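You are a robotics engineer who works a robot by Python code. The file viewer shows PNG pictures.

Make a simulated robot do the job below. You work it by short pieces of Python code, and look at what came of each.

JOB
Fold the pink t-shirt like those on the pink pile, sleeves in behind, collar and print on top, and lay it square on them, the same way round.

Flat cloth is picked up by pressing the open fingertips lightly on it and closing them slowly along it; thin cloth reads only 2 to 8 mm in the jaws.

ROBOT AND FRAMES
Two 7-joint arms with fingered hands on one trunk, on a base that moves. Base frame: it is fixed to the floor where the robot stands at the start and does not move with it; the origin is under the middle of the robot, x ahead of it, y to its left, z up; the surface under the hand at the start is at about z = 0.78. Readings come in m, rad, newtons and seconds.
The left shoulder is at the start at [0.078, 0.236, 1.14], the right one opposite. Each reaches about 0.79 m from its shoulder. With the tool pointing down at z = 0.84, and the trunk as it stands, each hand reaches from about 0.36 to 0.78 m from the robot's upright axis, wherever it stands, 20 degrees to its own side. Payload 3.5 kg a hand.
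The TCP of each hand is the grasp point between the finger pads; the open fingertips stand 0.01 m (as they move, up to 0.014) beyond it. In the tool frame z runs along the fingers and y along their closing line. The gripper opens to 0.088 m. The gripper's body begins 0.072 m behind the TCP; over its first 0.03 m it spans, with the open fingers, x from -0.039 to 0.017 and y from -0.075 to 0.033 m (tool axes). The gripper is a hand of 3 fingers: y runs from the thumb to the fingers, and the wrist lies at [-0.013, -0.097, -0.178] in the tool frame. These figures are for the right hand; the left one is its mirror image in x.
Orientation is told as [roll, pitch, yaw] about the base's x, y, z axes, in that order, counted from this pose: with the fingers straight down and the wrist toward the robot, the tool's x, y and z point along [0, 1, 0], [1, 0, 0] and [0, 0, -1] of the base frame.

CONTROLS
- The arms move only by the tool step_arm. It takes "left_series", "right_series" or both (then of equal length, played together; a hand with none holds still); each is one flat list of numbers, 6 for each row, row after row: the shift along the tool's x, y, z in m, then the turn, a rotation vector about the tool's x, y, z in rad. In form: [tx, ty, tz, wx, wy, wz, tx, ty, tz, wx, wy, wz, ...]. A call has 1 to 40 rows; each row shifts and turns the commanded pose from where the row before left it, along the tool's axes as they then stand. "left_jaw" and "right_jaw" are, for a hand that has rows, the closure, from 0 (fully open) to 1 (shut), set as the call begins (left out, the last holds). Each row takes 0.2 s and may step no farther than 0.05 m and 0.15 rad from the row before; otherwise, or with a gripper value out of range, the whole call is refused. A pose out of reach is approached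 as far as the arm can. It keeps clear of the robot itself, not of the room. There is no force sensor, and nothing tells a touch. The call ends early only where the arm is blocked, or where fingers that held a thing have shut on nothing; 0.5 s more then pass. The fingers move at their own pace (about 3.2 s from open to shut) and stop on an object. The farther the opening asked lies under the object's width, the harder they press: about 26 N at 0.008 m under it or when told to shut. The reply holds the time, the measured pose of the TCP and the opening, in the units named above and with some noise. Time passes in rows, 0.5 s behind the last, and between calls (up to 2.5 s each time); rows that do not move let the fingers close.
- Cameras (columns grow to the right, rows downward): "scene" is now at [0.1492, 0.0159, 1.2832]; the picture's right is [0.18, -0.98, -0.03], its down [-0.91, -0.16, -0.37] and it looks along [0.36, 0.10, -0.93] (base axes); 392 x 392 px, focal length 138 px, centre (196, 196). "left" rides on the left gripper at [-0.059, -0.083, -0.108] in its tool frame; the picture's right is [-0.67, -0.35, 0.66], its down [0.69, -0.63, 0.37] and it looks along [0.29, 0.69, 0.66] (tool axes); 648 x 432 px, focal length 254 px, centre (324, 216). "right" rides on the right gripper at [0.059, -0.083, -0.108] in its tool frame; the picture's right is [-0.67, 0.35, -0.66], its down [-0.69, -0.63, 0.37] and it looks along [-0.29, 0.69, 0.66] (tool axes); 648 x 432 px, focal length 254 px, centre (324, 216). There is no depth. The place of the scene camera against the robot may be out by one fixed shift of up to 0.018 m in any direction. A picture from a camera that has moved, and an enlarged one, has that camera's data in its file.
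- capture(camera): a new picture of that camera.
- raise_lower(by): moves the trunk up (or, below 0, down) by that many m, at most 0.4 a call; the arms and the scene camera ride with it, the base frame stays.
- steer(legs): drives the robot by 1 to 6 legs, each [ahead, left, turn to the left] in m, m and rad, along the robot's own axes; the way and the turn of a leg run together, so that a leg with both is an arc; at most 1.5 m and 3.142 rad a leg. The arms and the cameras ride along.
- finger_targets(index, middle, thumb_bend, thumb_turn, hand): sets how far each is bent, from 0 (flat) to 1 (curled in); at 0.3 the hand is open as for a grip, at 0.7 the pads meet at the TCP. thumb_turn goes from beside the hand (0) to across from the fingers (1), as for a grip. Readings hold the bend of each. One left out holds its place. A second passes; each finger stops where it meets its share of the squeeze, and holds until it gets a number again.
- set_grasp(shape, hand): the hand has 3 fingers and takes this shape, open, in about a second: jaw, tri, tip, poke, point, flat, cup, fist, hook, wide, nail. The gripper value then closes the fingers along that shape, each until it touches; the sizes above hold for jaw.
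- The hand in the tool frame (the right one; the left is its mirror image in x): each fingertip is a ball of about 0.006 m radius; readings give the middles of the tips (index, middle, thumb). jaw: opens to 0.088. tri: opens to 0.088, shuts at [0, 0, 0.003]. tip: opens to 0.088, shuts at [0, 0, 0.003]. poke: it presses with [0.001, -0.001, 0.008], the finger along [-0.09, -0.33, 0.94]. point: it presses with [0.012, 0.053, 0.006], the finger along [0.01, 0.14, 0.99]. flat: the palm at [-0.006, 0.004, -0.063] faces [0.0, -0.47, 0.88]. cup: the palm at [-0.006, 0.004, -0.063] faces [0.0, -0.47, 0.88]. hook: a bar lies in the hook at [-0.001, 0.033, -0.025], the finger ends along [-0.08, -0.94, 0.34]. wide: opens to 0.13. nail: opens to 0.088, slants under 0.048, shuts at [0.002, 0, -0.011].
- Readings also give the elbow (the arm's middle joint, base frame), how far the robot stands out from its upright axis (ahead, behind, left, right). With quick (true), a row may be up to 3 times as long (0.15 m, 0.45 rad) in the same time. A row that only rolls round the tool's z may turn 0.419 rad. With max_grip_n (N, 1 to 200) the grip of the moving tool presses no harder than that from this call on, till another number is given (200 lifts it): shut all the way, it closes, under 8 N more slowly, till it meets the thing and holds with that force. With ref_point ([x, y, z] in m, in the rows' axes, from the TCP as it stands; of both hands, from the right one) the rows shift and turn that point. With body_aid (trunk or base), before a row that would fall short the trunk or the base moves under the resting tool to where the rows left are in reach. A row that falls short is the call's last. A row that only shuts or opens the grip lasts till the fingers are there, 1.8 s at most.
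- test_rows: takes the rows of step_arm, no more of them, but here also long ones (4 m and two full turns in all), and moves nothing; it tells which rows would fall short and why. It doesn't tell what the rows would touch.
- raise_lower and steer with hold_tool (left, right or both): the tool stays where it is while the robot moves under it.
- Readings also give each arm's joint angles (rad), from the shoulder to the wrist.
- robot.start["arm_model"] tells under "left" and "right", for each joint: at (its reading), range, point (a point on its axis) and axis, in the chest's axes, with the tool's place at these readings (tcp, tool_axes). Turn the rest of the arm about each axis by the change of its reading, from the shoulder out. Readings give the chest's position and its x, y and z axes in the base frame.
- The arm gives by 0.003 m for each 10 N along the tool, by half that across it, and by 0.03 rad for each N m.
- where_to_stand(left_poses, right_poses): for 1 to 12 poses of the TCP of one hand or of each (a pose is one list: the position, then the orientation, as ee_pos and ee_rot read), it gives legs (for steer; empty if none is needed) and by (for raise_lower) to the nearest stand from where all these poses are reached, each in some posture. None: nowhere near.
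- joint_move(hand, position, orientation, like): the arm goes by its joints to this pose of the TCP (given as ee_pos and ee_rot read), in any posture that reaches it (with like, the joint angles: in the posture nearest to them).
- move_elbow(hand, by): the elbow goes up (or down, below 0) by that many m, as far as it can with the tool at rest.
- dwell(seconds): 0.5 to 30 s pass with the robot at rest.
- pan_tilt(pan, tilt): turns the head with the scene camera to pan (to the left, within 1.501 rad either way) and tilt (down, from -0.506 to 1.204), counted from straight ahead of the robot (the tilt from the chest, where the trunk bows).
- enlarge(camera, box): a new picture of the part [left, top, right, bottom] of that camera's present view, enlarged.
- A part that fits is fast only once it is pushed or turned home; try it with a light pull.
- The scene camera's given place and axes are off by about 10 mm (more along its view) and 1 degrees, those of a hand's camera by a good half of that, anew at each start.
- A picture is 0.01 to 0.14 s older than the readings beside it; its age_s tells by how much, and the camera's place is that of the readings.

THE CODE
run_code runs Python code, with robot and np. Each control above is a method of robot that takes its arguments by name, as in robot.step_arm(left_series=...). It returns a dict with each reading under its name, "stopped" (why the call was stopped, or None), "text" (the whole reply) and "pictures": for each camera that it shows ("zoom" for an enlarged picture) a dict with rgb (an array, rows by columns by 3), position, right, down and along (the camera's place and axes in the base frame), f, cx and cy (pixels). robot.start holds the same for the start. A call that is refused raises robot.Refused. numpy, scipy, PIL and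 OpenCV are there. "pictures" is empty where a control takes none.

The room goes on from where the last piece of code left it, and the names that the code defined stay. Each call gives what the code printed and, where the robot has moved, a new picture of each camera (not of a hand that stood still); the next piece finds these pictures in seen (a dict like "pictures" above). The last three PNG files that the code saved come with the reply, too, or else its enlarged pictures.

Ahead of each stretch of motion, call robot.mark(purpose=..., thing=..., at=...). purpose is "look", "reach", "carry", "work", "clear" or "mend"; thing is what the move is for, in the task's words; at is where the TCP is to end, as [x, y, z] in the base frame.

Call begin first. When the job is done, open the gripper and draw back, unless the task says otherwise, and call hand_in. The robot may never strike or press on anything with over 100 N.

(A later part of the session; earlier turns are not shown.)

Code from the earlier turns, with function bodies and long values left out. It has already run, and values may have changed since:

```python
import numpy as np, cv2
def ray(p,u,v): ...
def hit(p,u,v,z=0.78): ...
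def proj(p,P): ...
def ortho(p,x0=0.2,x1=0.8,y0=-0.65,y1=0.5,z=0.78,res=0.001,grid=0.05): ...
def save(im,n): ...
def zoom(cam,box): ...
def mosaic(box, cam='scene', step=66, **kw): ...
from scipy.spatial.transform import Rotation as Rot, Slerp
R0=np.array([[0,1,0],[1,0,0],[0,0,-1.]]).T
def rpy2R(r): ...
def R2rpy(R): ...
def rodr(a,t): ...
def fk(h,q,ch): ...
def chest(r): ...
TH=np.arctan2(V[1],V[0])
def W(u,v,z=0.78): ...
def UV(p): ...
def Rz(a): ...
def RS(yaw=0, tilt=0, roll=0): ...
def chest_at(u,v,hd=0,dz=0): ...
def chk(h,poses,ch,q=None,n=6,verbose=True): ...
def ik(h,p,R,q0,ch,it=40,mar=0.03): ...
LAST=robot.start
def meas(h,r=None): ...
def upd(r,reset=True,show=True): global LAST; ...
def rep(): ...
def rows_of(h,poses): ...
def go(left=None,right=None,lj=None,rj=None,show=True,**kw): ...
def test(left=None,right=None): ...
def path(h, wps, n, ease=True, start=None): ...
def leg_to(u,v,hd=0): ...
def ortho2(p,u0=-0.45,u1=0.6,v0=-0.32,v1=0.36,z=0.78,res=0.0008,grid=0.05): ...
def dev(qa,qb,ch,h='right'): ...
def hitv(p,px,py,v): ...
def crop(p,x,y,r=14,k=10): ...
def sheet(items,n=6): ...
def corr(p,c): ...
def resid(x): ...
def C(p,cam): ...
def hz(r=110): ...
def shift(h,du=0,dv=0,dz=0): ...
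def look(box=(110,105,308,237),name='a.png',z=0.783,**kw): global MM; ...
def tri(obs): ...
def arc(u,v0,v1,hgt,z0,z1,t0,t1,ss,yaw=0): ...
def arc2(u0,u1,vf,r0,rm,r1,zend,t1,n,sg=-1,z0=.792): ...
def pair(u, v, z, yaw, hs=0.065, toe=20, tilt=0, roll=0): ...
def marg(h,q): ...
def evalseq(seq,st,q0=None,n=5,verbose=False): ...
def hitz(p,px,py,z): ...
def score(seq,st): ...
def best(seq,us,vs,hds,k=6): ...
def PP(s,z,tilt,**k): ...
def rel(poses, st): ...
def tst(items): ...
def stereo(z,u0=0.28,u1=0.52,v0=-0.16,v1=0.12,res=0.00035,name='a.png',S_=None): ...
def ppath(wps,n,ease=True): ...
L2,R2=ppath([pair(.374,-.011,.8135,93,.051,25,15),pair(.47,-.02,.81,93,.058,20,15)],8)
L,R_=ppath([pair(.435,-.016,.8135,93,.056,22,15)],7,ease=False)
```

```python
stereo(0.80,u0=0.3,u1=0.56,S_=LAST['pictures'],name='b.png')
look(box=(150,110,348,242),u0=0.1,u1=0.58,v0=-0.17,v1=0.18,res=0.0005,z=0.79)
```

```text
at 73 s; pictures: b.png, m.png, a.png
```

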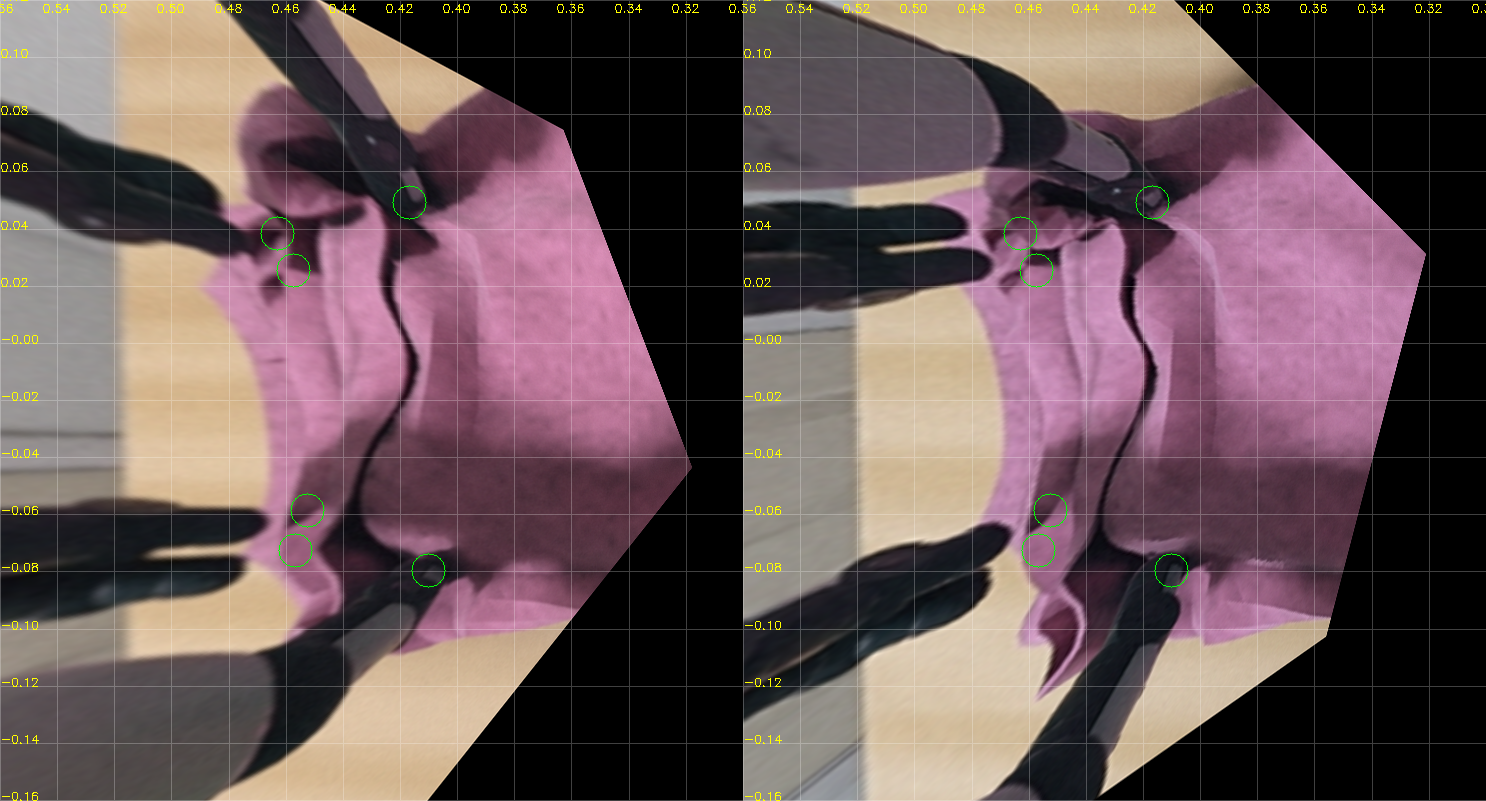

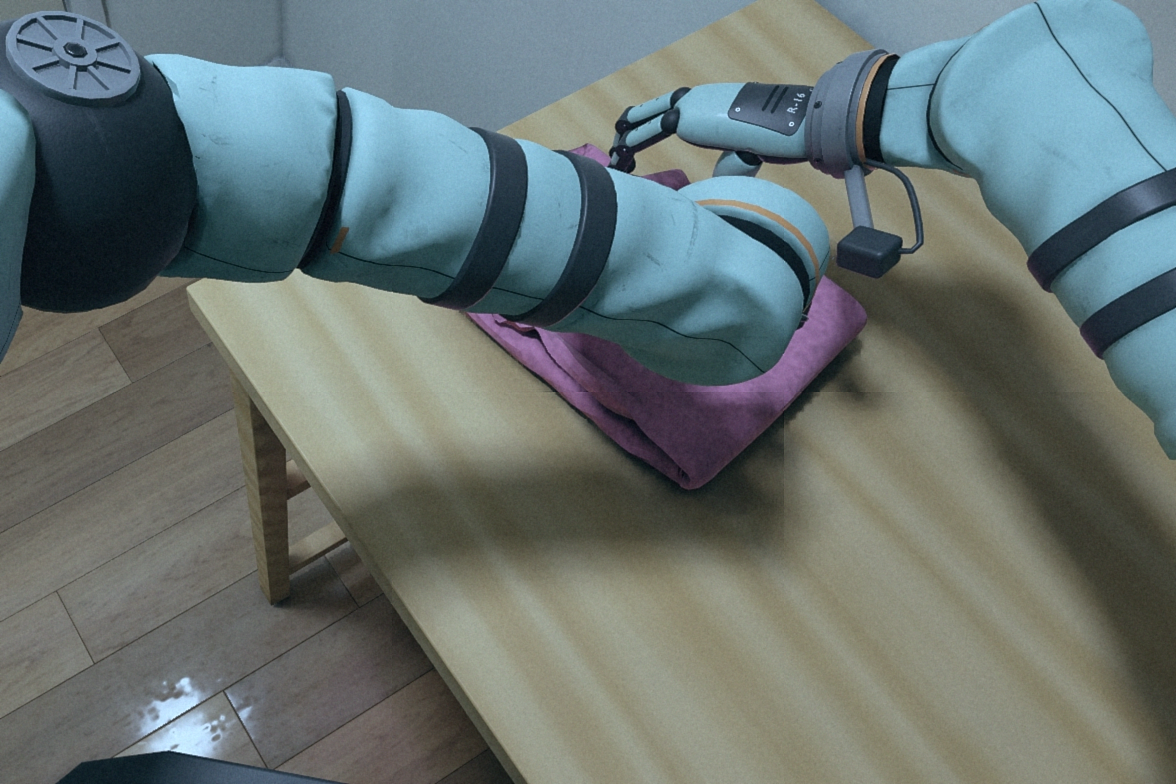

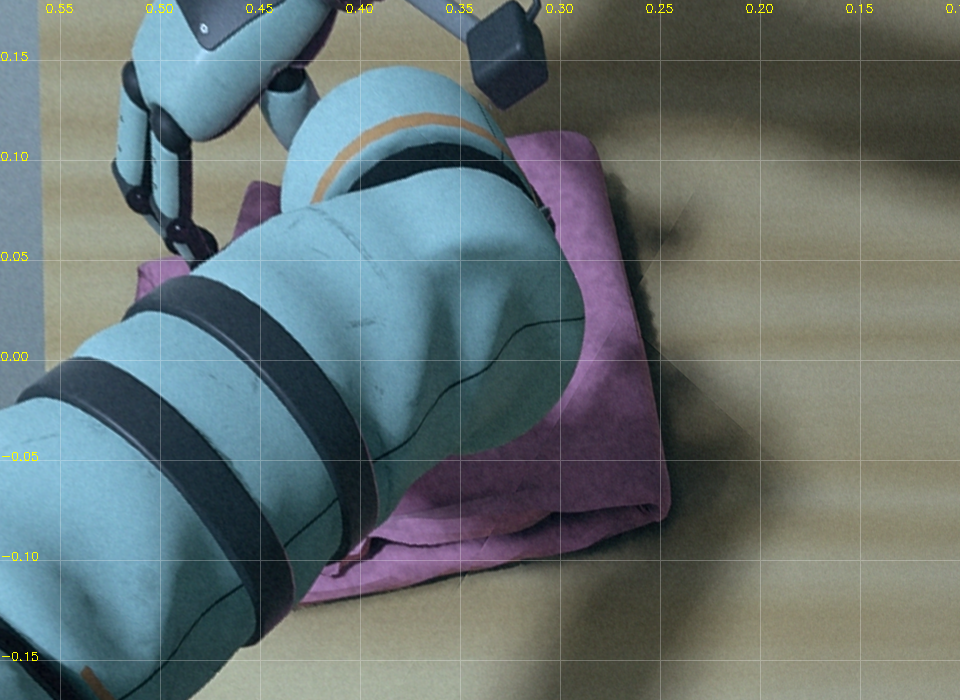

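```python
L,R_=ppath([pair(.450,-.017,.817,93,.056,22,15),pair(.478,-.02,.834,94,.058,22,12),pair(.47,-.022,.875,95,.064,20,0),pair(.44,-.022,.90,96,.068,18,-12)],11,ease=False)
test(L,R_)
go(L,R_)
stereo(0.795,u0=0.2,u1=0.56,v0=-0.17,v1=0.16,res=0.0005,S_=LAST['pictures'],name='b.png')
look(box=(150,110,348,242),u0=0.1,u1=0.58,v0=-0.17,v1=0.18,res=0.0005,z=0.79)
```

```text
every row is in reach
left fingertips at the last pose, as now bent (base frame): [[0.462, 0.259, 0.893], [0.449, 0.265, 0.892], [0.438, 0.218, 0.902]]
right fingertips at the last pose, as now bent (base frame): [[0.572, 0.245, 0.893], [0.586, 0.248, 0.892], [0.587, 0.199, 0.902]]
left uv [ 0.4315 -0.0899] z 0.9003 m-c [-0.5 -1.3  0.3] rpy [-3.9 11.3 77.6] gap 0.0338 q [ 1.64  0.3  -1.32  1.32  1.65 -1.9   2.49] 
    tips [[-0.0053, 0.024, 0.0027], [0.0094, 0.0234, 0.0033], [-0.0001, -0.0242, 0.0033]] [0.54, 0.54, 0.55, 1.0]
right uv [0.4462 0.046 ] z 0.9003 m-c [ 0.1 -0.9  0.3] rpy [  3.7  11.2 114.3] gap 0.0341 q [ 1.36  0.63 -0.82  0.89  1.98 -1.62 -0.2 ] 
    tips [[0.0043, 0.0243, 0.0029], [-0.0098, 0.0242, 0.0027], [0.0003, -0.0239, 0.0028]] [0.54, 0.54, 0.56, 1.0]
t 76.8 robot [ 0.061 -0.492] 49.6 chest [-0.0076, -0.0192, 1.1342]
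at 77 s; pictures: scene, right, left, b.png, m.png, a.png
```

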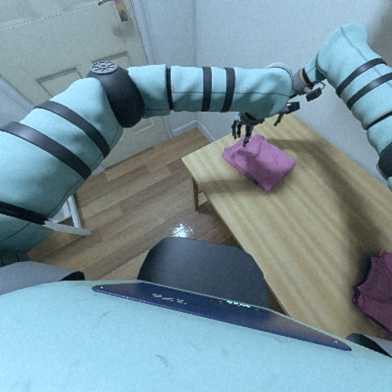

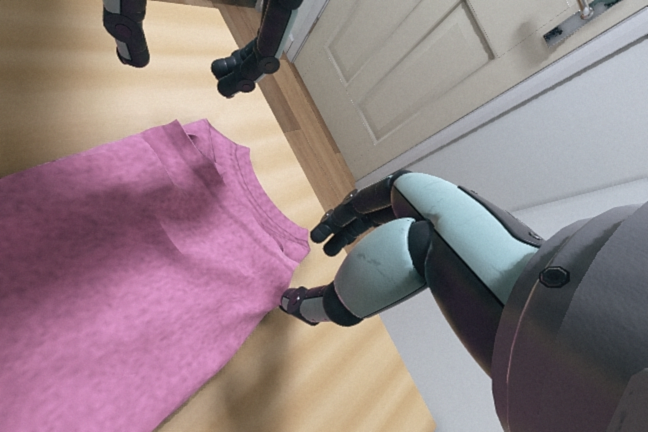

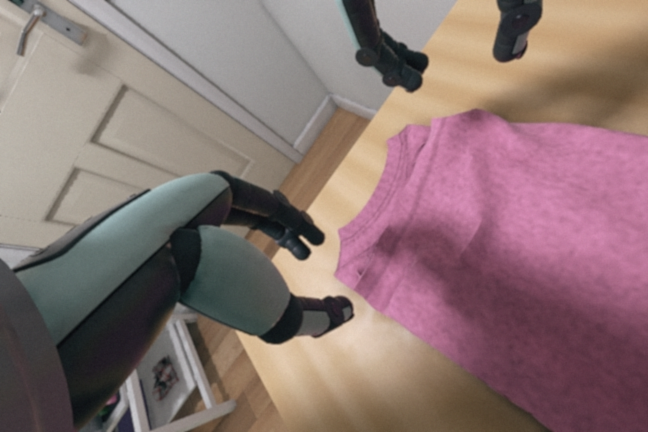

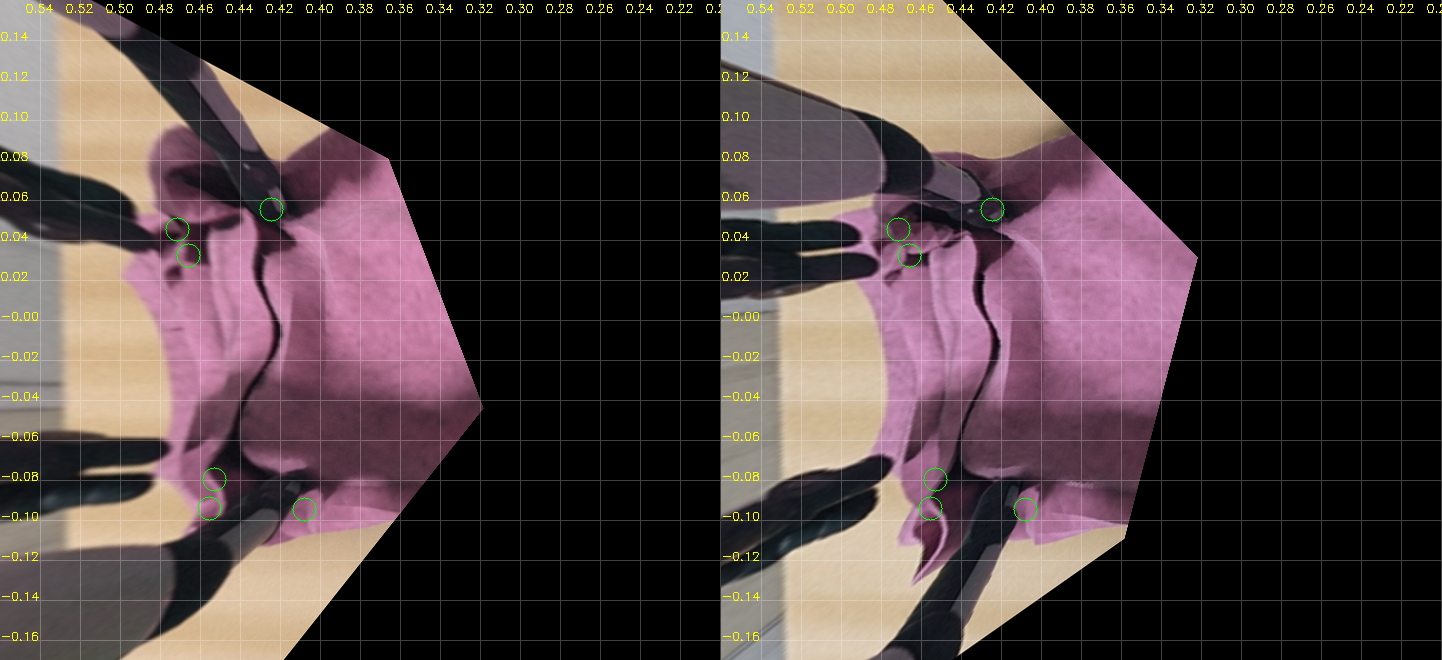

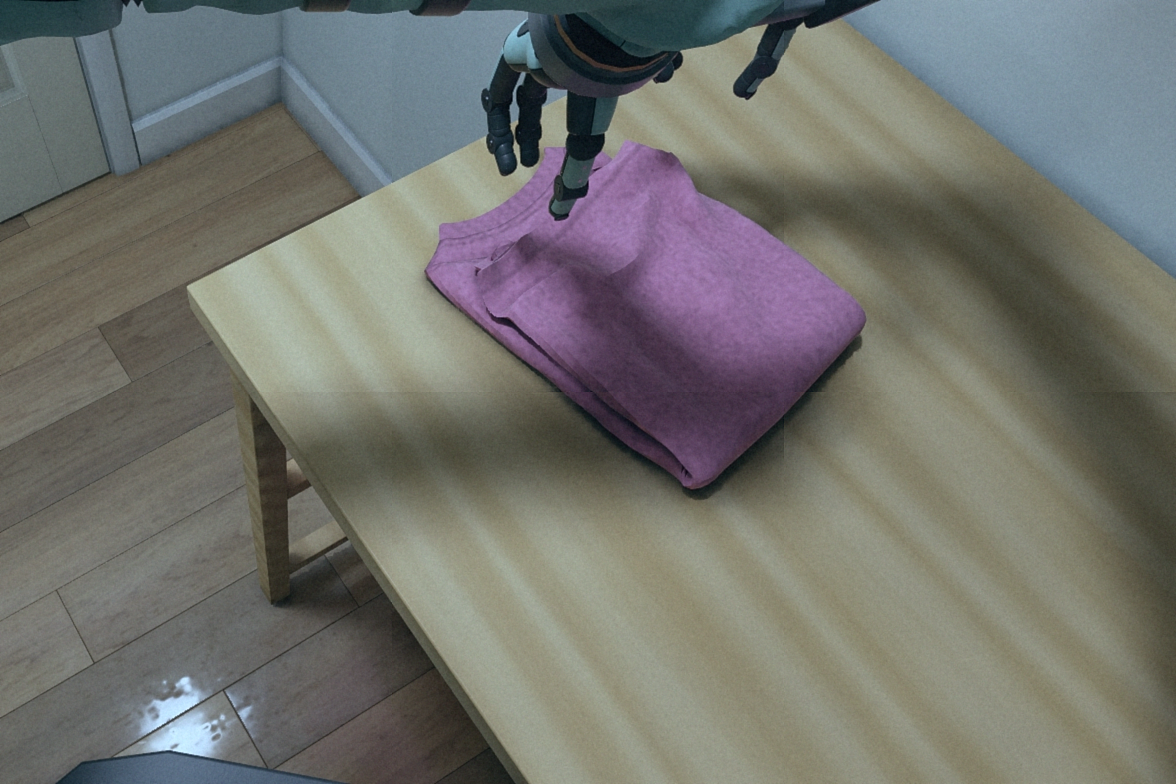

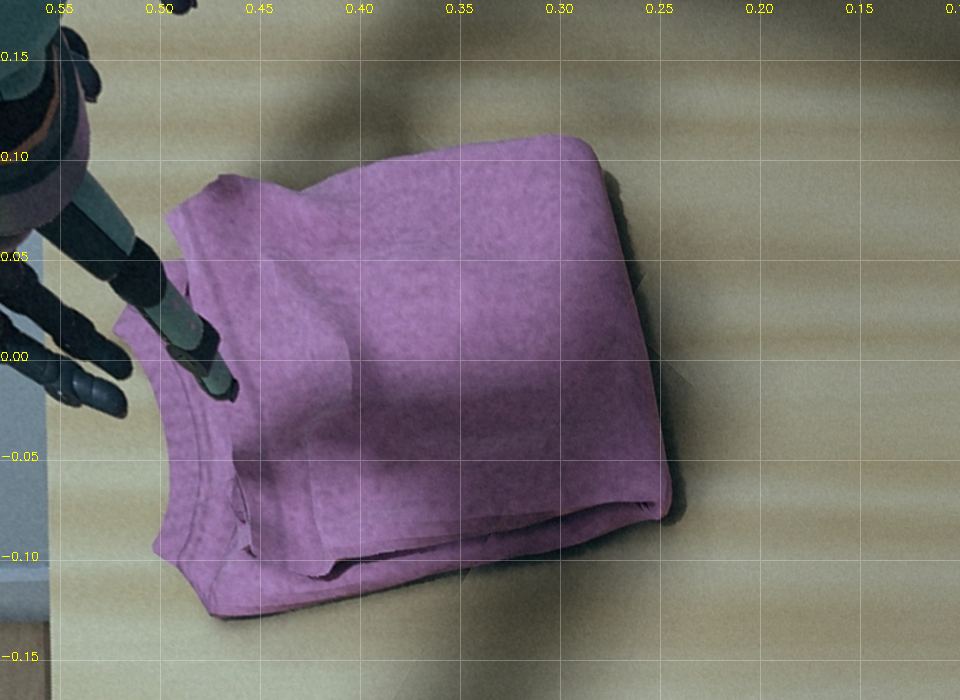

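```python
def caps(): return {h:robot.capture(camera=h)['pictures'][h] for h in ('left','right')}
S7=caps()
stereo(0.79,u0=0.34,u1=0.54,v0=-0.16,v1=0.12,res=0.0003,S_=S7,name='b.png')
zl=zoom('left',[320,80,540,300]);zr=zoom('right',[130,95,350,315])
save(np.hstack([cv2.resize(z['rgb'],(800,800),interpolation=cv2.INTER_CUBIC) for z in (zl,zr)]),'a.png')
```

```text
at 77 s; pictures: b.png, a.png
```

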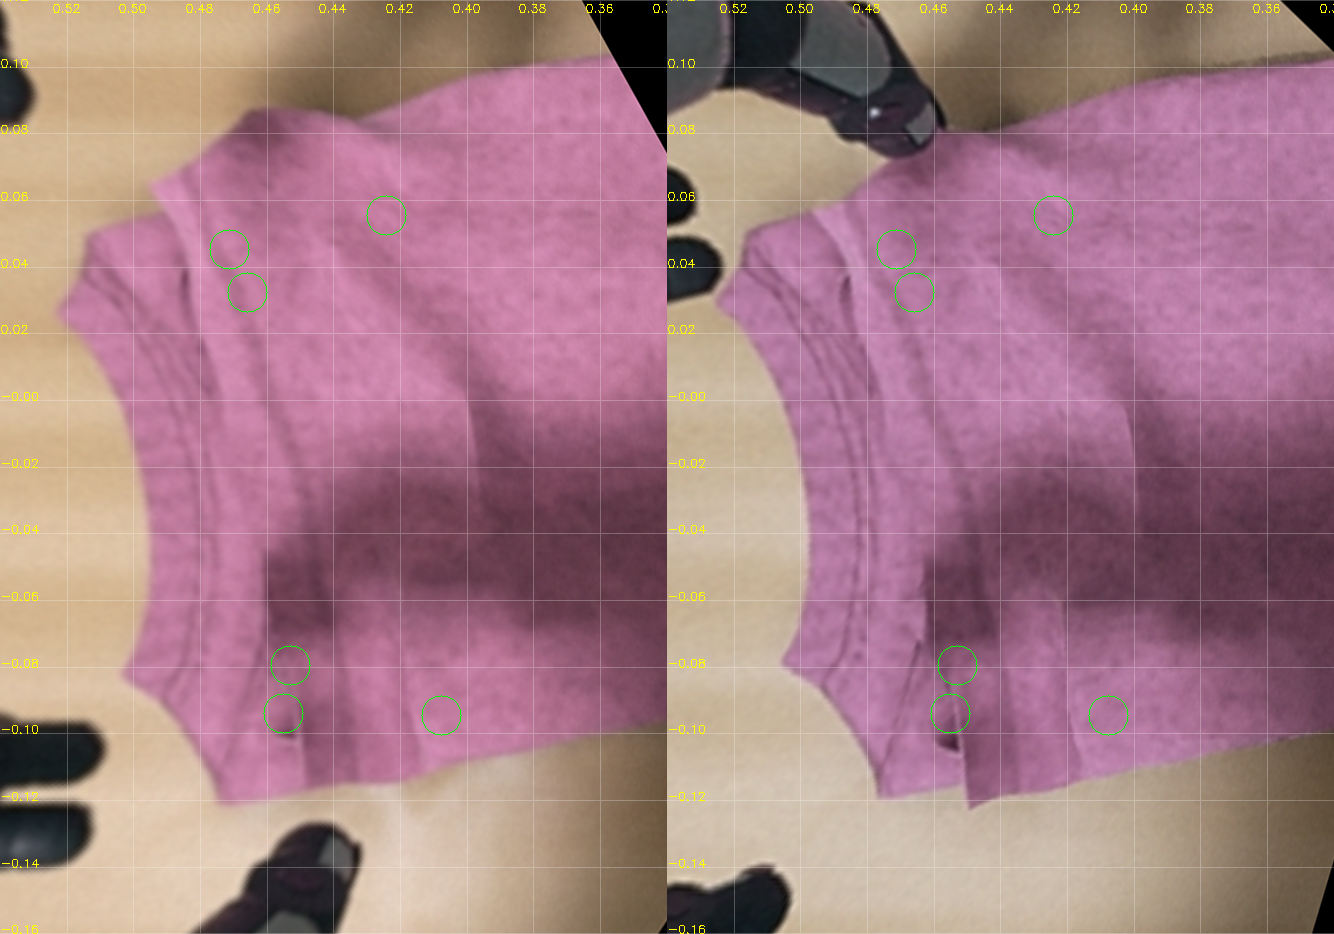

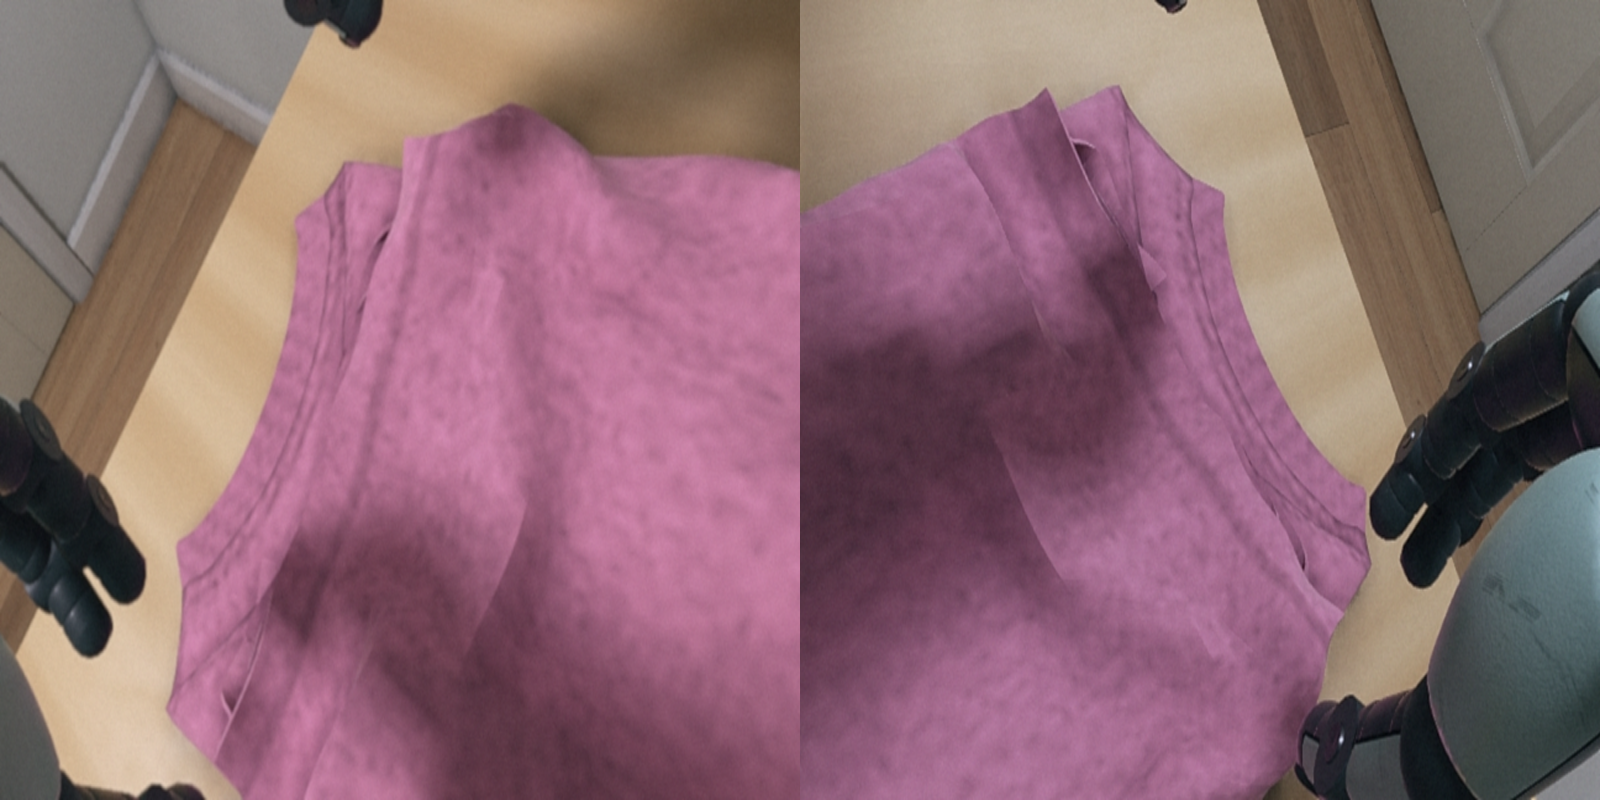

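```python
def RT(yaw,tilt=0,roll=0):
    return Rz(TH+np.radians(yaw))@Rot.from_euler('y',-tilt,degrees=True).as_matrix()@Rot.from_euler('x',roll,degrees=True).as_matrix()@R0
def dirv(yaw): return np.array([np.sin(np.radians(yaw)),np.cos(np.radians(yaw))])
gl=np.array([.479,-.093])-.024*dirv(86.5);gr=np.array([.507,.031])-.024*dirv(116.5)
print(gl,gr)
L=path('left',[(W(*gl,.82),RT(86.5,-6)),(W(*gl,.7915),RT(86.5,-6))],8)
R_=path('right',[(W(*gr,.82),RT(116.5,-6)),(W(*gr,.7915),RT(116.5,-6))],8)
test(L,R_)
robot.mark(purpose='reach',thing='shoulders and hem of the folded pink t-shirt',at=list(R_[-1][0]))
go(L,R_)
hz(140)
```

```text
[ 0.45504476 -0.09446516] [0.48552158 0.04170875]
every row is in reach
left fingertips at the last pose, as now bent (base frame): [[0.46, 0.284, 0.787], [0.446, 0.288, 0.787], [0.441, 0.24, 0.792]]
right fingertips at the last pose, as now bent (base frame): [[0.577, 0.284, 0.787], [0.59, 0.287, 0.787], [0.593, 0.238, 0.792]]
left uv [ 0.4542 -0.0951] z 0.7937 m-c [-0.9 -0.7  2.2] rpy [-0.2  6.  86.2] gap 0.0338 q [ 1.5   0.13 -1.45  1.03  1.44 -1.8   2.51] 
    tips [[-0.0042, 0.0237, 0.0025], [0.0091, 0.0229, 0.003], [0.0001, -0.0248, 0.0032]] [0.54, 0.55, 0.55, 1.0]
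right uv [0.4858 0.041 ] z 0.7941 m-c [-0.6  0.4  2.6] rpy [ -0.2   5.9 116.5] gap 0.0372 q [ 1.42  0.27 -0.76  0.15  1.92 -1.3  -0.88] 
    tips [[0.0043, 0.0243, 0.0029], [-0.0098, 0.0242, 0.0027], [-0.0008, -0.0251, 0.0017]] [0.54, 0.54, 0.51, 1.0]
t 78.9 robot [ 0.061 -0.492] 49.6 chest [-0.01, -0.02, 1.1357]
at 79 s; pictures: scene, right, left, h.png
```

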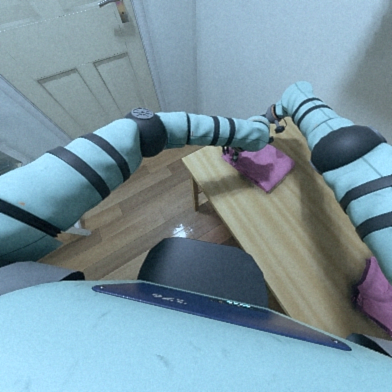

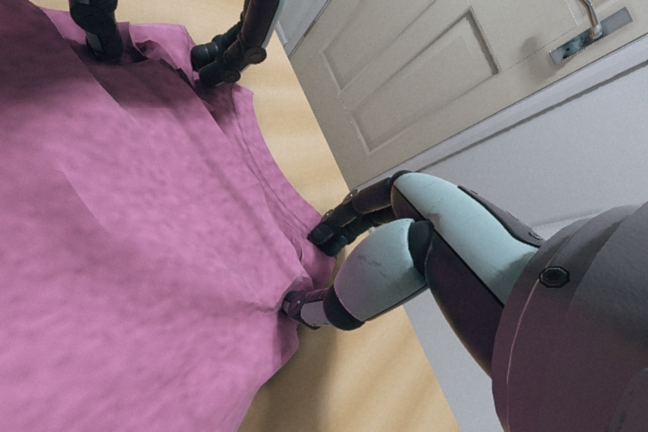

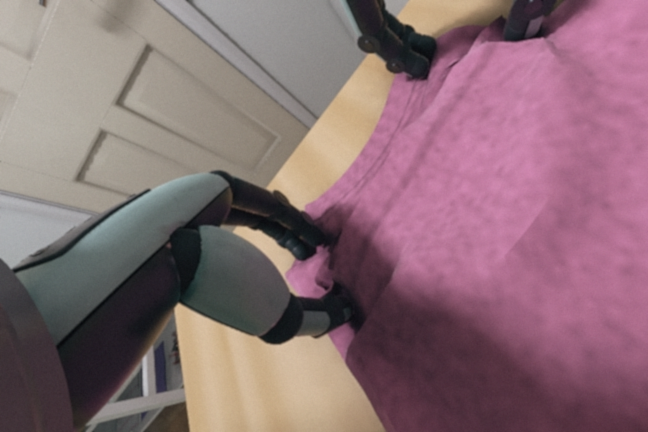

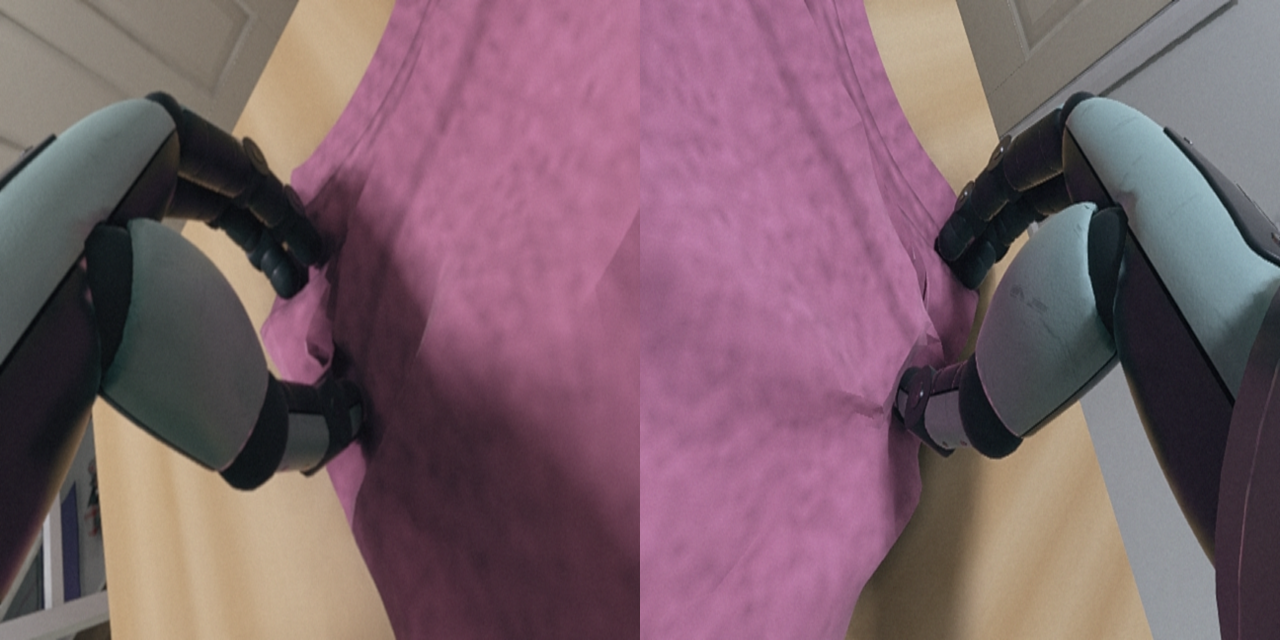

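```python
fr=[0.14,0.32,0.5,0.68,0.86,1,1]
L=[(W(*(gl-0.016*s*dirv(86.5)),.7912-0.001*s),RT(86.5,-6)) for s in fr]
R_=[(W(*(gr-0.016*s*dirv(116.5)),.7912-0.001*s),RT(116.5,-6)) for s in fr]
robot.mark(purpose='work',thing='pinch shoulders and hem of the folded pink t-shirt',at=list(R_[-1][0]))
go(L,R_,lj=1.0,rj=1.0,max_grip_n=22)
hz(140)
```

```text
left uv [ 0.4395 -0.0958] z 0.7939 m-c [-0.3  0.5  3.7] rpy [-0.3  6.1 86.3] gap 0.0 q [ 1.5   0.12 -1.45  1.06  1.46 -1.83  2.56] 
    tips [[-0.0057, 0.0073, 0.0051], [0.009, 0.0056, 0.0042], [0.0004, -0.0111, 0.003]] [0.66, 0.69, 0.69, 1.0]
right uv [0.4738 0.0472] z 0.7956 m-c [-1.1  2.9  5.4] rpy [ -0.3   5.8 116.5] gap 0.0 q [ 1.31  0.41 -0.81  0.49  1.9  -1.3  -0.7 ] 
    tips [[0.0053, 0.0067, 0.0053], [-0.0091, 0.0048, 0.0048], [-0.0003, -0.0131, 0.0027]] [0.66, 0.7, 0.67, 1.0]
t 80.8 robot [ 0.061 -0.492] 49.6 chest [-0.0107, -0.0198, 1.1348]
at 81 s; pictures: scene, right, left, h.png
```

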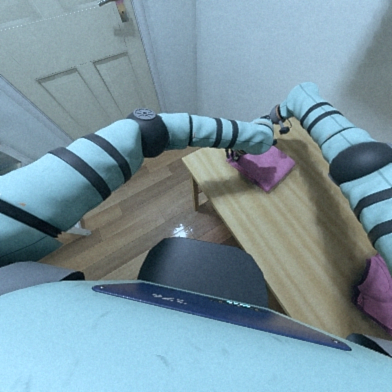

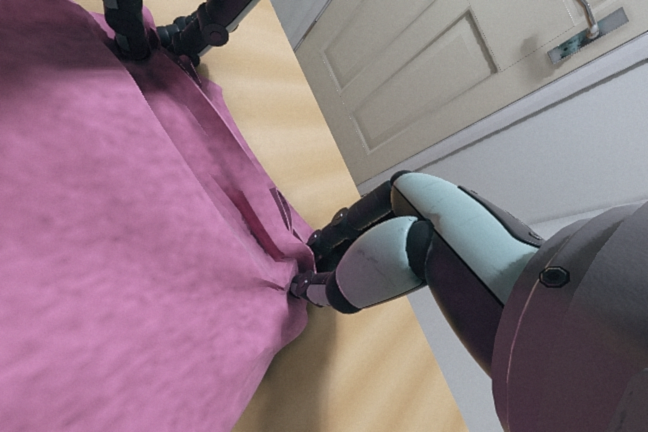

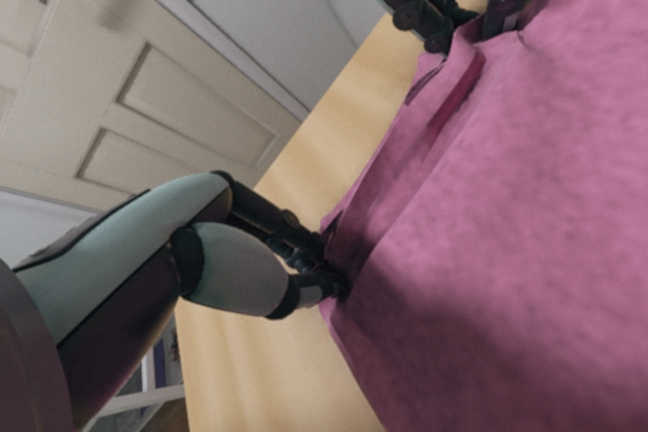

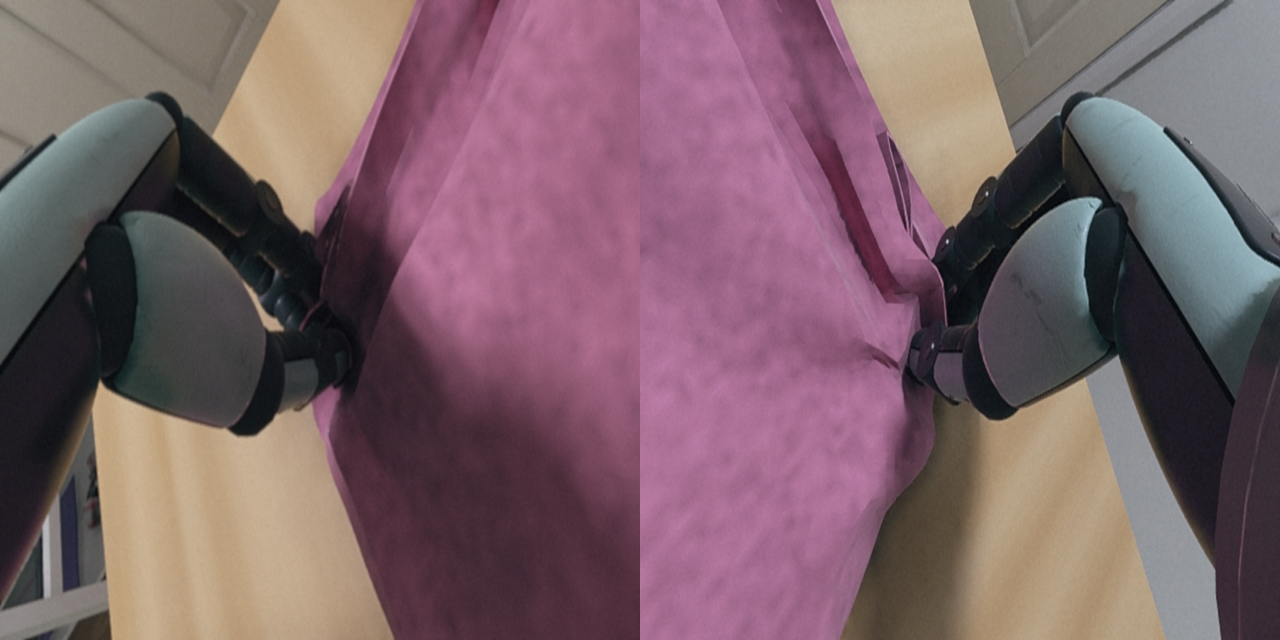

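```python
ax=dirv(101.5)
pl0,pr0=UV(meas('left')[0]),UV(meas('right')[0]);print(pl0,pr0,np.linalg.norm(pl0-pr0))
L=path('left',[(W(*(pl0-0.004*ax),.825),RT(86,-3)),(W(*(pl0-0.028*ax),.89),RT(84,5))],7)
R_=path('right',[(W(*(pr0-0.004*ax),.825),RT(116,-3)),(W(*(pr0-0.028*ax),.89),RT(114,5))],7)
robot.mark(purpose='carry',thing='folded pink t-shirt to the pink pile',at=list(W(-.14,-.06,.835)))
test(L,R_)
go(L,R_)
hz(140)
MM=mosaic([200,110,332,242]);save(MM['rgb'],'m.png')
```

```text
[ 0.43954537 -0.09580807] [0.47376772 0.04716182] 0.14700870722511641
every row is in reach
left fingertips at the last pose, as now bent (base frame): [[0.45, 0.224, 0.886], [0.436, 0.229, 0.887], [0.44, 0.212, 0.887]]
right fingertips at the last pose, as now bent (base frame): [[0.582, 0.223, 0.887], [0.597, 0.225, 0.886], [0.592, 0.211, 0.886]]
left uv [ 0.4113 -0.0897] z 0.8901 m-c [ 0.4 -0.9  0.1] rpy [-0.1 -4.8 84.1] gap 0.0 q [ 1.7   0.13 -1.46  1.26  1.67 -2.17  2.84] 
    tips [[-0.005, 0.0041, 0.0038], [0.0098, 0.0052, 0.0037], [-0.0002, -0.0083, 0.0033]] [0.68, 0.7, 0.7, 1.0]
right uv [0.4444 0.0528] z 0.8901 m-c [-0.3 -1.9  0.1] rpy [ -0.3  -5.  114. ] gap 0.0 q [ 1.18  0.75 -0.74  1.1   1.99 -1.29 -0.41] 
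    tips [[0.0064, 0.0005, 0.0036], [-0.0091, 0.0018, 0.0051], [-0.0001, -0.0112, 0.0027]] [0.7, 0.71, 0.67, 1.0]
t 83.1 robot [ 0.061 -0.492] 49.6 chest [-0.0074, -0.02, 1.1345]
at 84 s; pictures: scene, right, left, h.png, m.png
```

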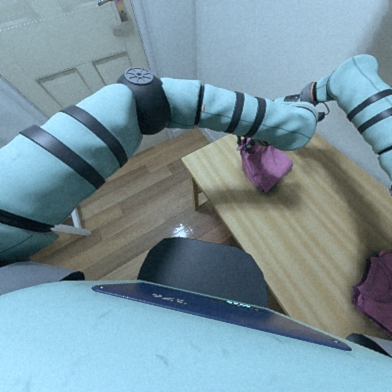

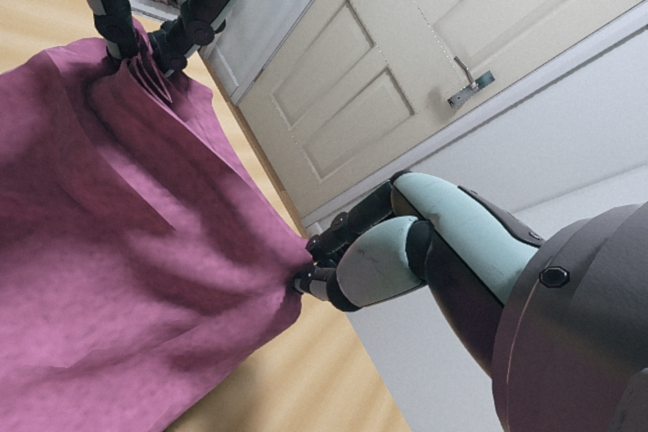

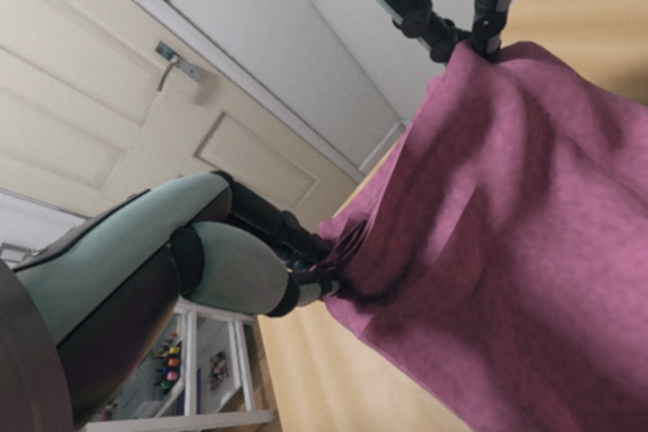

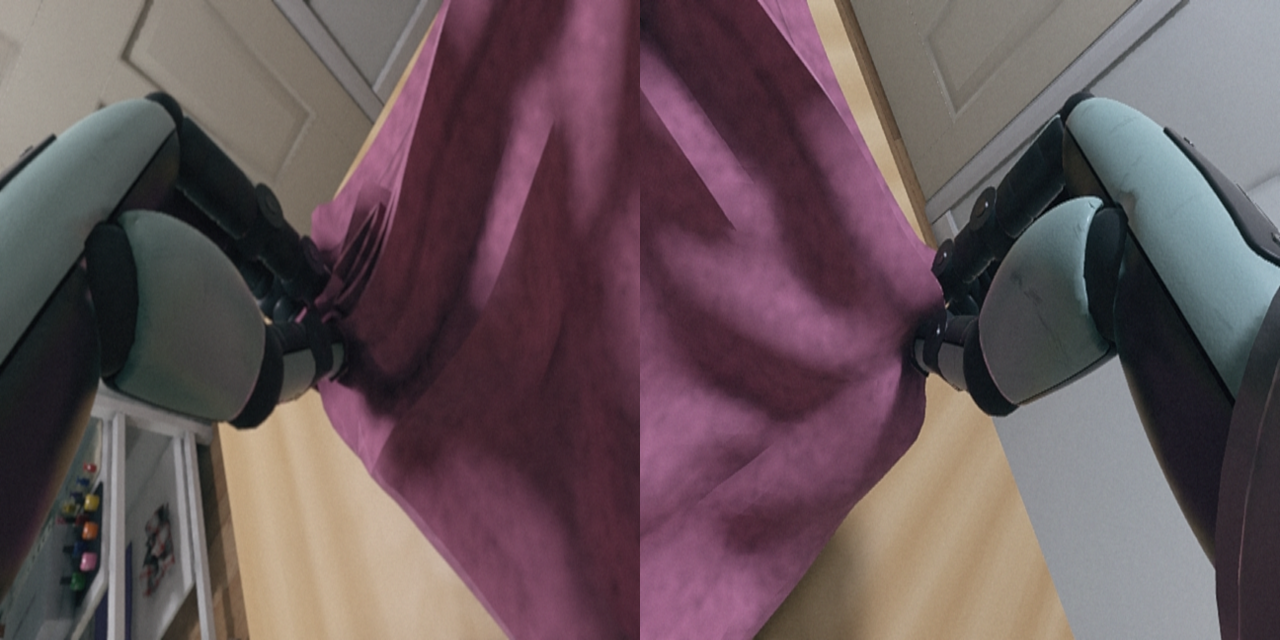

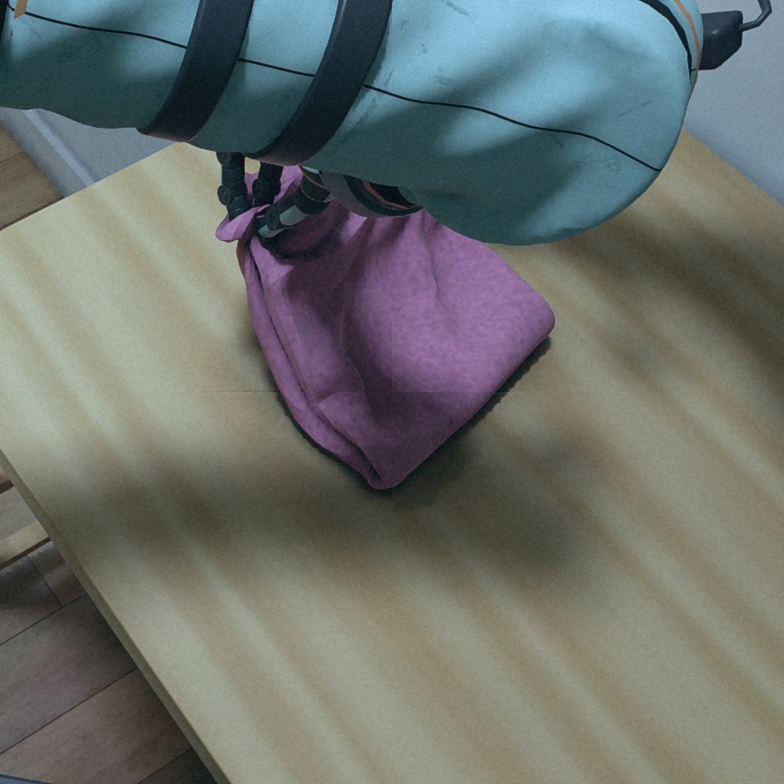

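```python
HS=0.0735
def HP(u,v,z,yaw,tilt,hs=HS,toe=15): return pair(u,v,z,yaw,hs,toe,tilt,0)
pa=-dirv(-72.6);pc=np.array([-0.092,-0.015])
def PP(s,z,tilt,yaw=-74.5,lat=0,**k):
    c=pc-pa*s+lat*dirv(-72.6+90);return HP(c[0],c[1],z,yaw,tilt,**k)
seq3=[PP(.24,1.04,30),PP(.17,.97,38),PP(.075,.84,45),PP(-.03,.84,40)]
r3=best(seq3,np.arange(0.0,0.31,0.04),(-0.47,-0.5),(-30,-40,-50,-60),k=8)
st2=tuple(UV(LAST['robot x, y, heading']))+(49.6,)
QL,QR=np.array(LAST['left_joint angles']),np.array(LAST['right_joint angles'])
up=[HP(.39,-.01,.97,92,12),HP(.37,-.02,1.05,72,22),HP(.45,-.09,1.07,45,30)]
evalseq(up,st2,verbose=True)
```

```text
[0.24, 0.27] [  0.24  -0.47 -50.  ]
[0.6, 0.18] [  0.2   -0.47 -50.  ]
[0.51, 0.17] [  0.16  -0.47 -40.  ]
[0.33, 0.14] [  0.12  -0.47 -30.  ]
[0.22, 0.14] [  0.16  -0.5  -40.  ]
[0.42, 0.14] [  0.2  -0.5 -50. ]
[0.53, 0.1] [  0.16  -0.47 -50.  ]
[0.56, 0.1] [  0.24  -0.47 -60.  ]
left [ 0.387 -0.083] 0.97 err 0.000 [ 2.06  0.11 -1.66  1.3   1.89 -2.04  2.75] elb [ 0.4  -0.35] 1.21
left [ 0.393 -0.09 ] 1.05 err 0.000 [ 2.12  0.31 -1.56  1.62  1.66 -2.02  2.54] elb [ 0.44 -0.39] 1.26
left [ 0.502 -0.142] 1.07 err 0.000 [ 1.57  0.81 -1.13  2.02  0.98 -1.61  1.71] elb [ 0.56 -0.53] 1.15
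right [0.393 0.063] 0.97 err 0.000 [ 1.    0.92 -0.45  1.46  1.9  -1.35 -0.17] elb [0.01 0.02] 1.04
right [0.347 0.05 ] 1.05 err 0.000 [ 0.87  1.19 -0.36  1.93  1.56 -1.13  0.42] elb [-0.07  0.03] 1.08
right [ 0.398 -0.038] 1.07 err 0.000 [ 1.18  0.93 -0.7   2.21  1.02 -1.85  1.58] elb [0.04 0.03] 1.08
at 84 s; pictures: none, as the robot has not moved
```

```python
up=[HP(.392,-.008,.975,94,13),HP(.385,-.02,1.045,76,22),HP(.445,-.06,1.062,46,30)]
L,R_=ppath(up,16)
test(L,R_)
go(L,R_)
MM=mosaic([140,40,338,238]);save(MM['rgb'],'m.png')
```

```text
every row is in reach
left fingertips at the last pose, as now bent (base frame): [[0.446, 0.305, 1.061], [0.441, 0.319, 1.063], [0.433, 0.306, 1.056]]
right fingertips at the last pose, as now bent (base frame): [[0.516, 0.189, 1.059], [0.528, 0.179, 1.061], [0.514, 0.176, 1.054]]
left uv [ 0.4957 -0.1134] z 1.0621 m-c [-0.6 -0.2  0.1] rpy [  8.7 -29.   28.8] gap 0.0 q [ 1.71  0.77 -1.3   1.94  0.97 -1.55  1.81] 
    tips [[-0.005, 0.0041, 0.0038], [0.0098, 0.0052, 0.0037], [-0.0017, -0.008, 0.0027]] [0.67, 0.7, 0.7, 1.0]
right uv [ 0.3922 -0.0074] z 1.062 m-c [-0.6 -1.6  0. ] rpy [ -8.6 -29.   63.4] gap 0.0 q [ 1.14  1.02 -0.7   2.18  0.98 -1.67  1.48] 
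    tips [[0.005, 0.0004, 0.0037], [-0.0106, -0.0006, 0.0032], [-0.003, -0.0085, 0.0028]] [0.71, 0.72, 0.68, 1.0]
t 87.4 robot [ 0.061 -0.492] 49.6 chest [-0.0085, -0.0197, 1.1353]
at 88 s; pictures: scene, right, left, m.png
```

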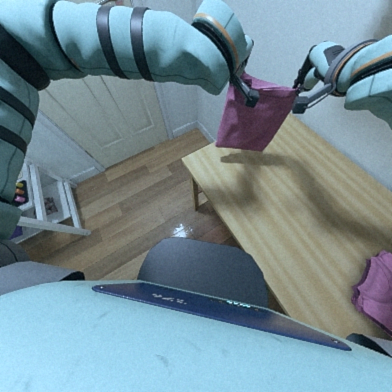

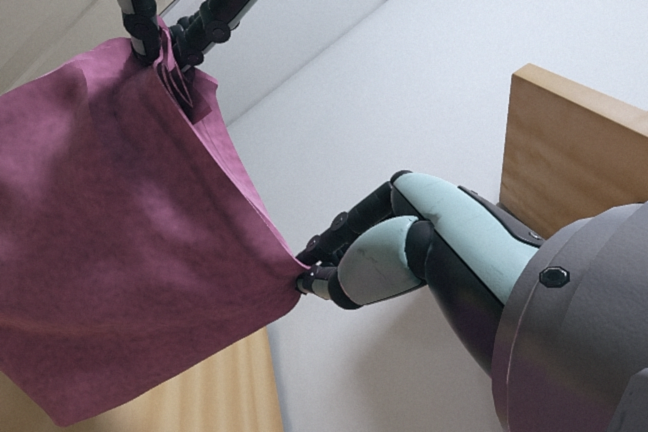

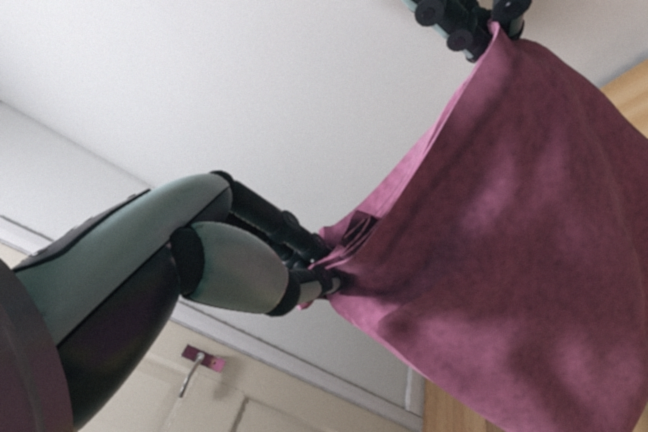

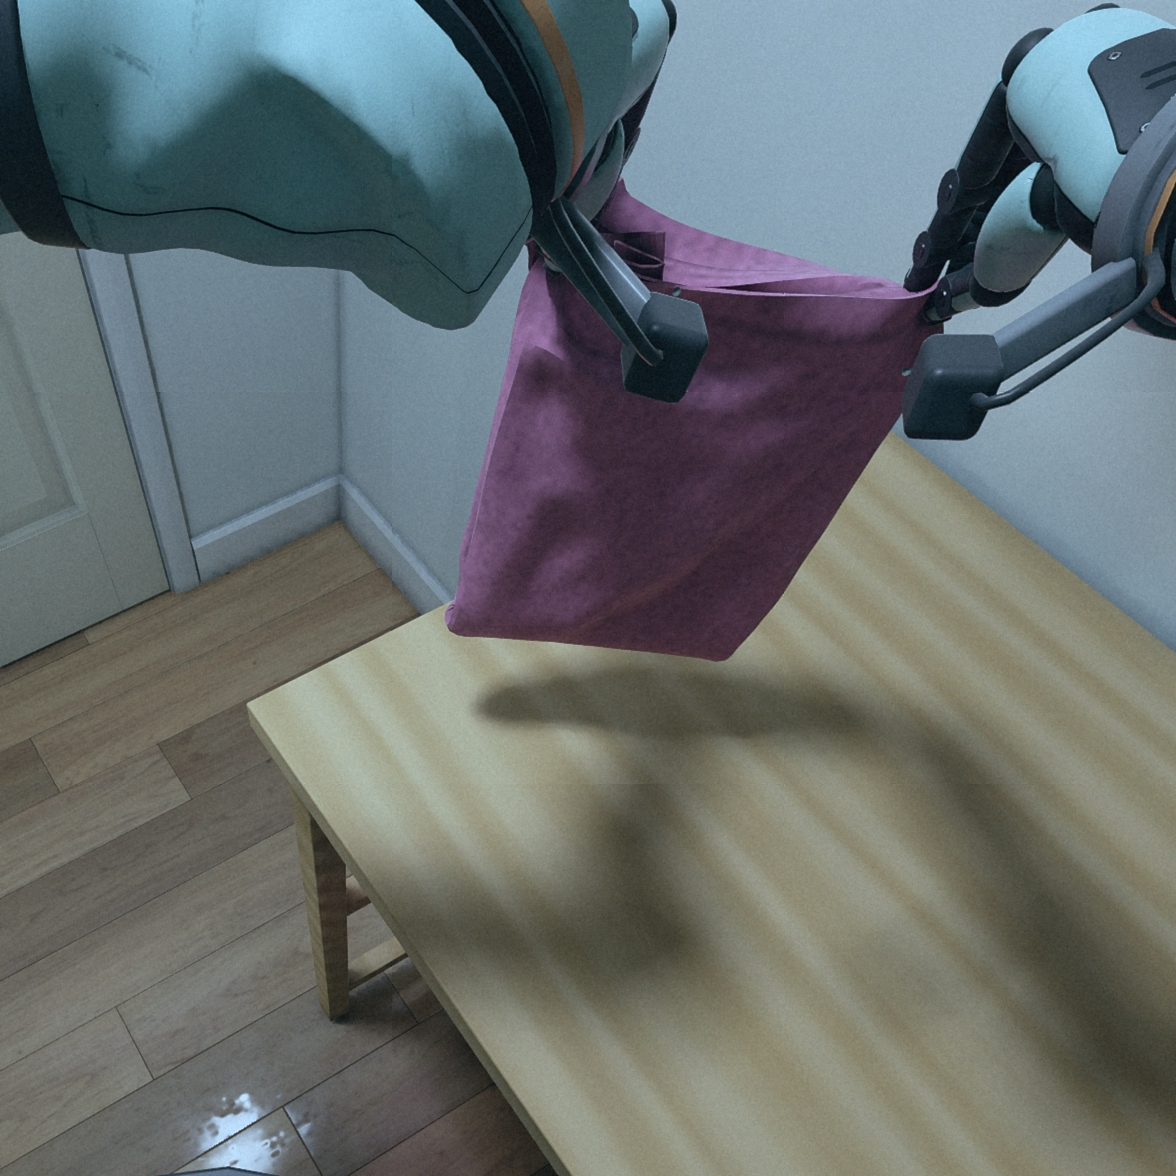

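```python
cr=C(seen['right'],'right');cm=C(MM,'scene')
w=hitv(cr,500,205,0.36);print('shelf wall corner',w,'front',hitz(cr,512,75,w[2]),hitz(cr,648,138,w[2]))
X,e=tri([(cm,728,660),(cr,63,427)]);print('bottom right',UV(X),X[2],e)
print('bottom left',UV(hit(cm,452,630,X[2])))
```

```text
shelf wall corner [0.53 0.36 1.3 ] front [0.528 0.09 ] [0.401 0.09 ]
bottom right [ 0.37787406 -0.01534924] 0.8490200617630238 [np.float64(1.2), np.float64(1.2)]
bottom left [ 0.48983734 -0.15193698]
at 88 s; pictures: none, as the robot has not moved
```

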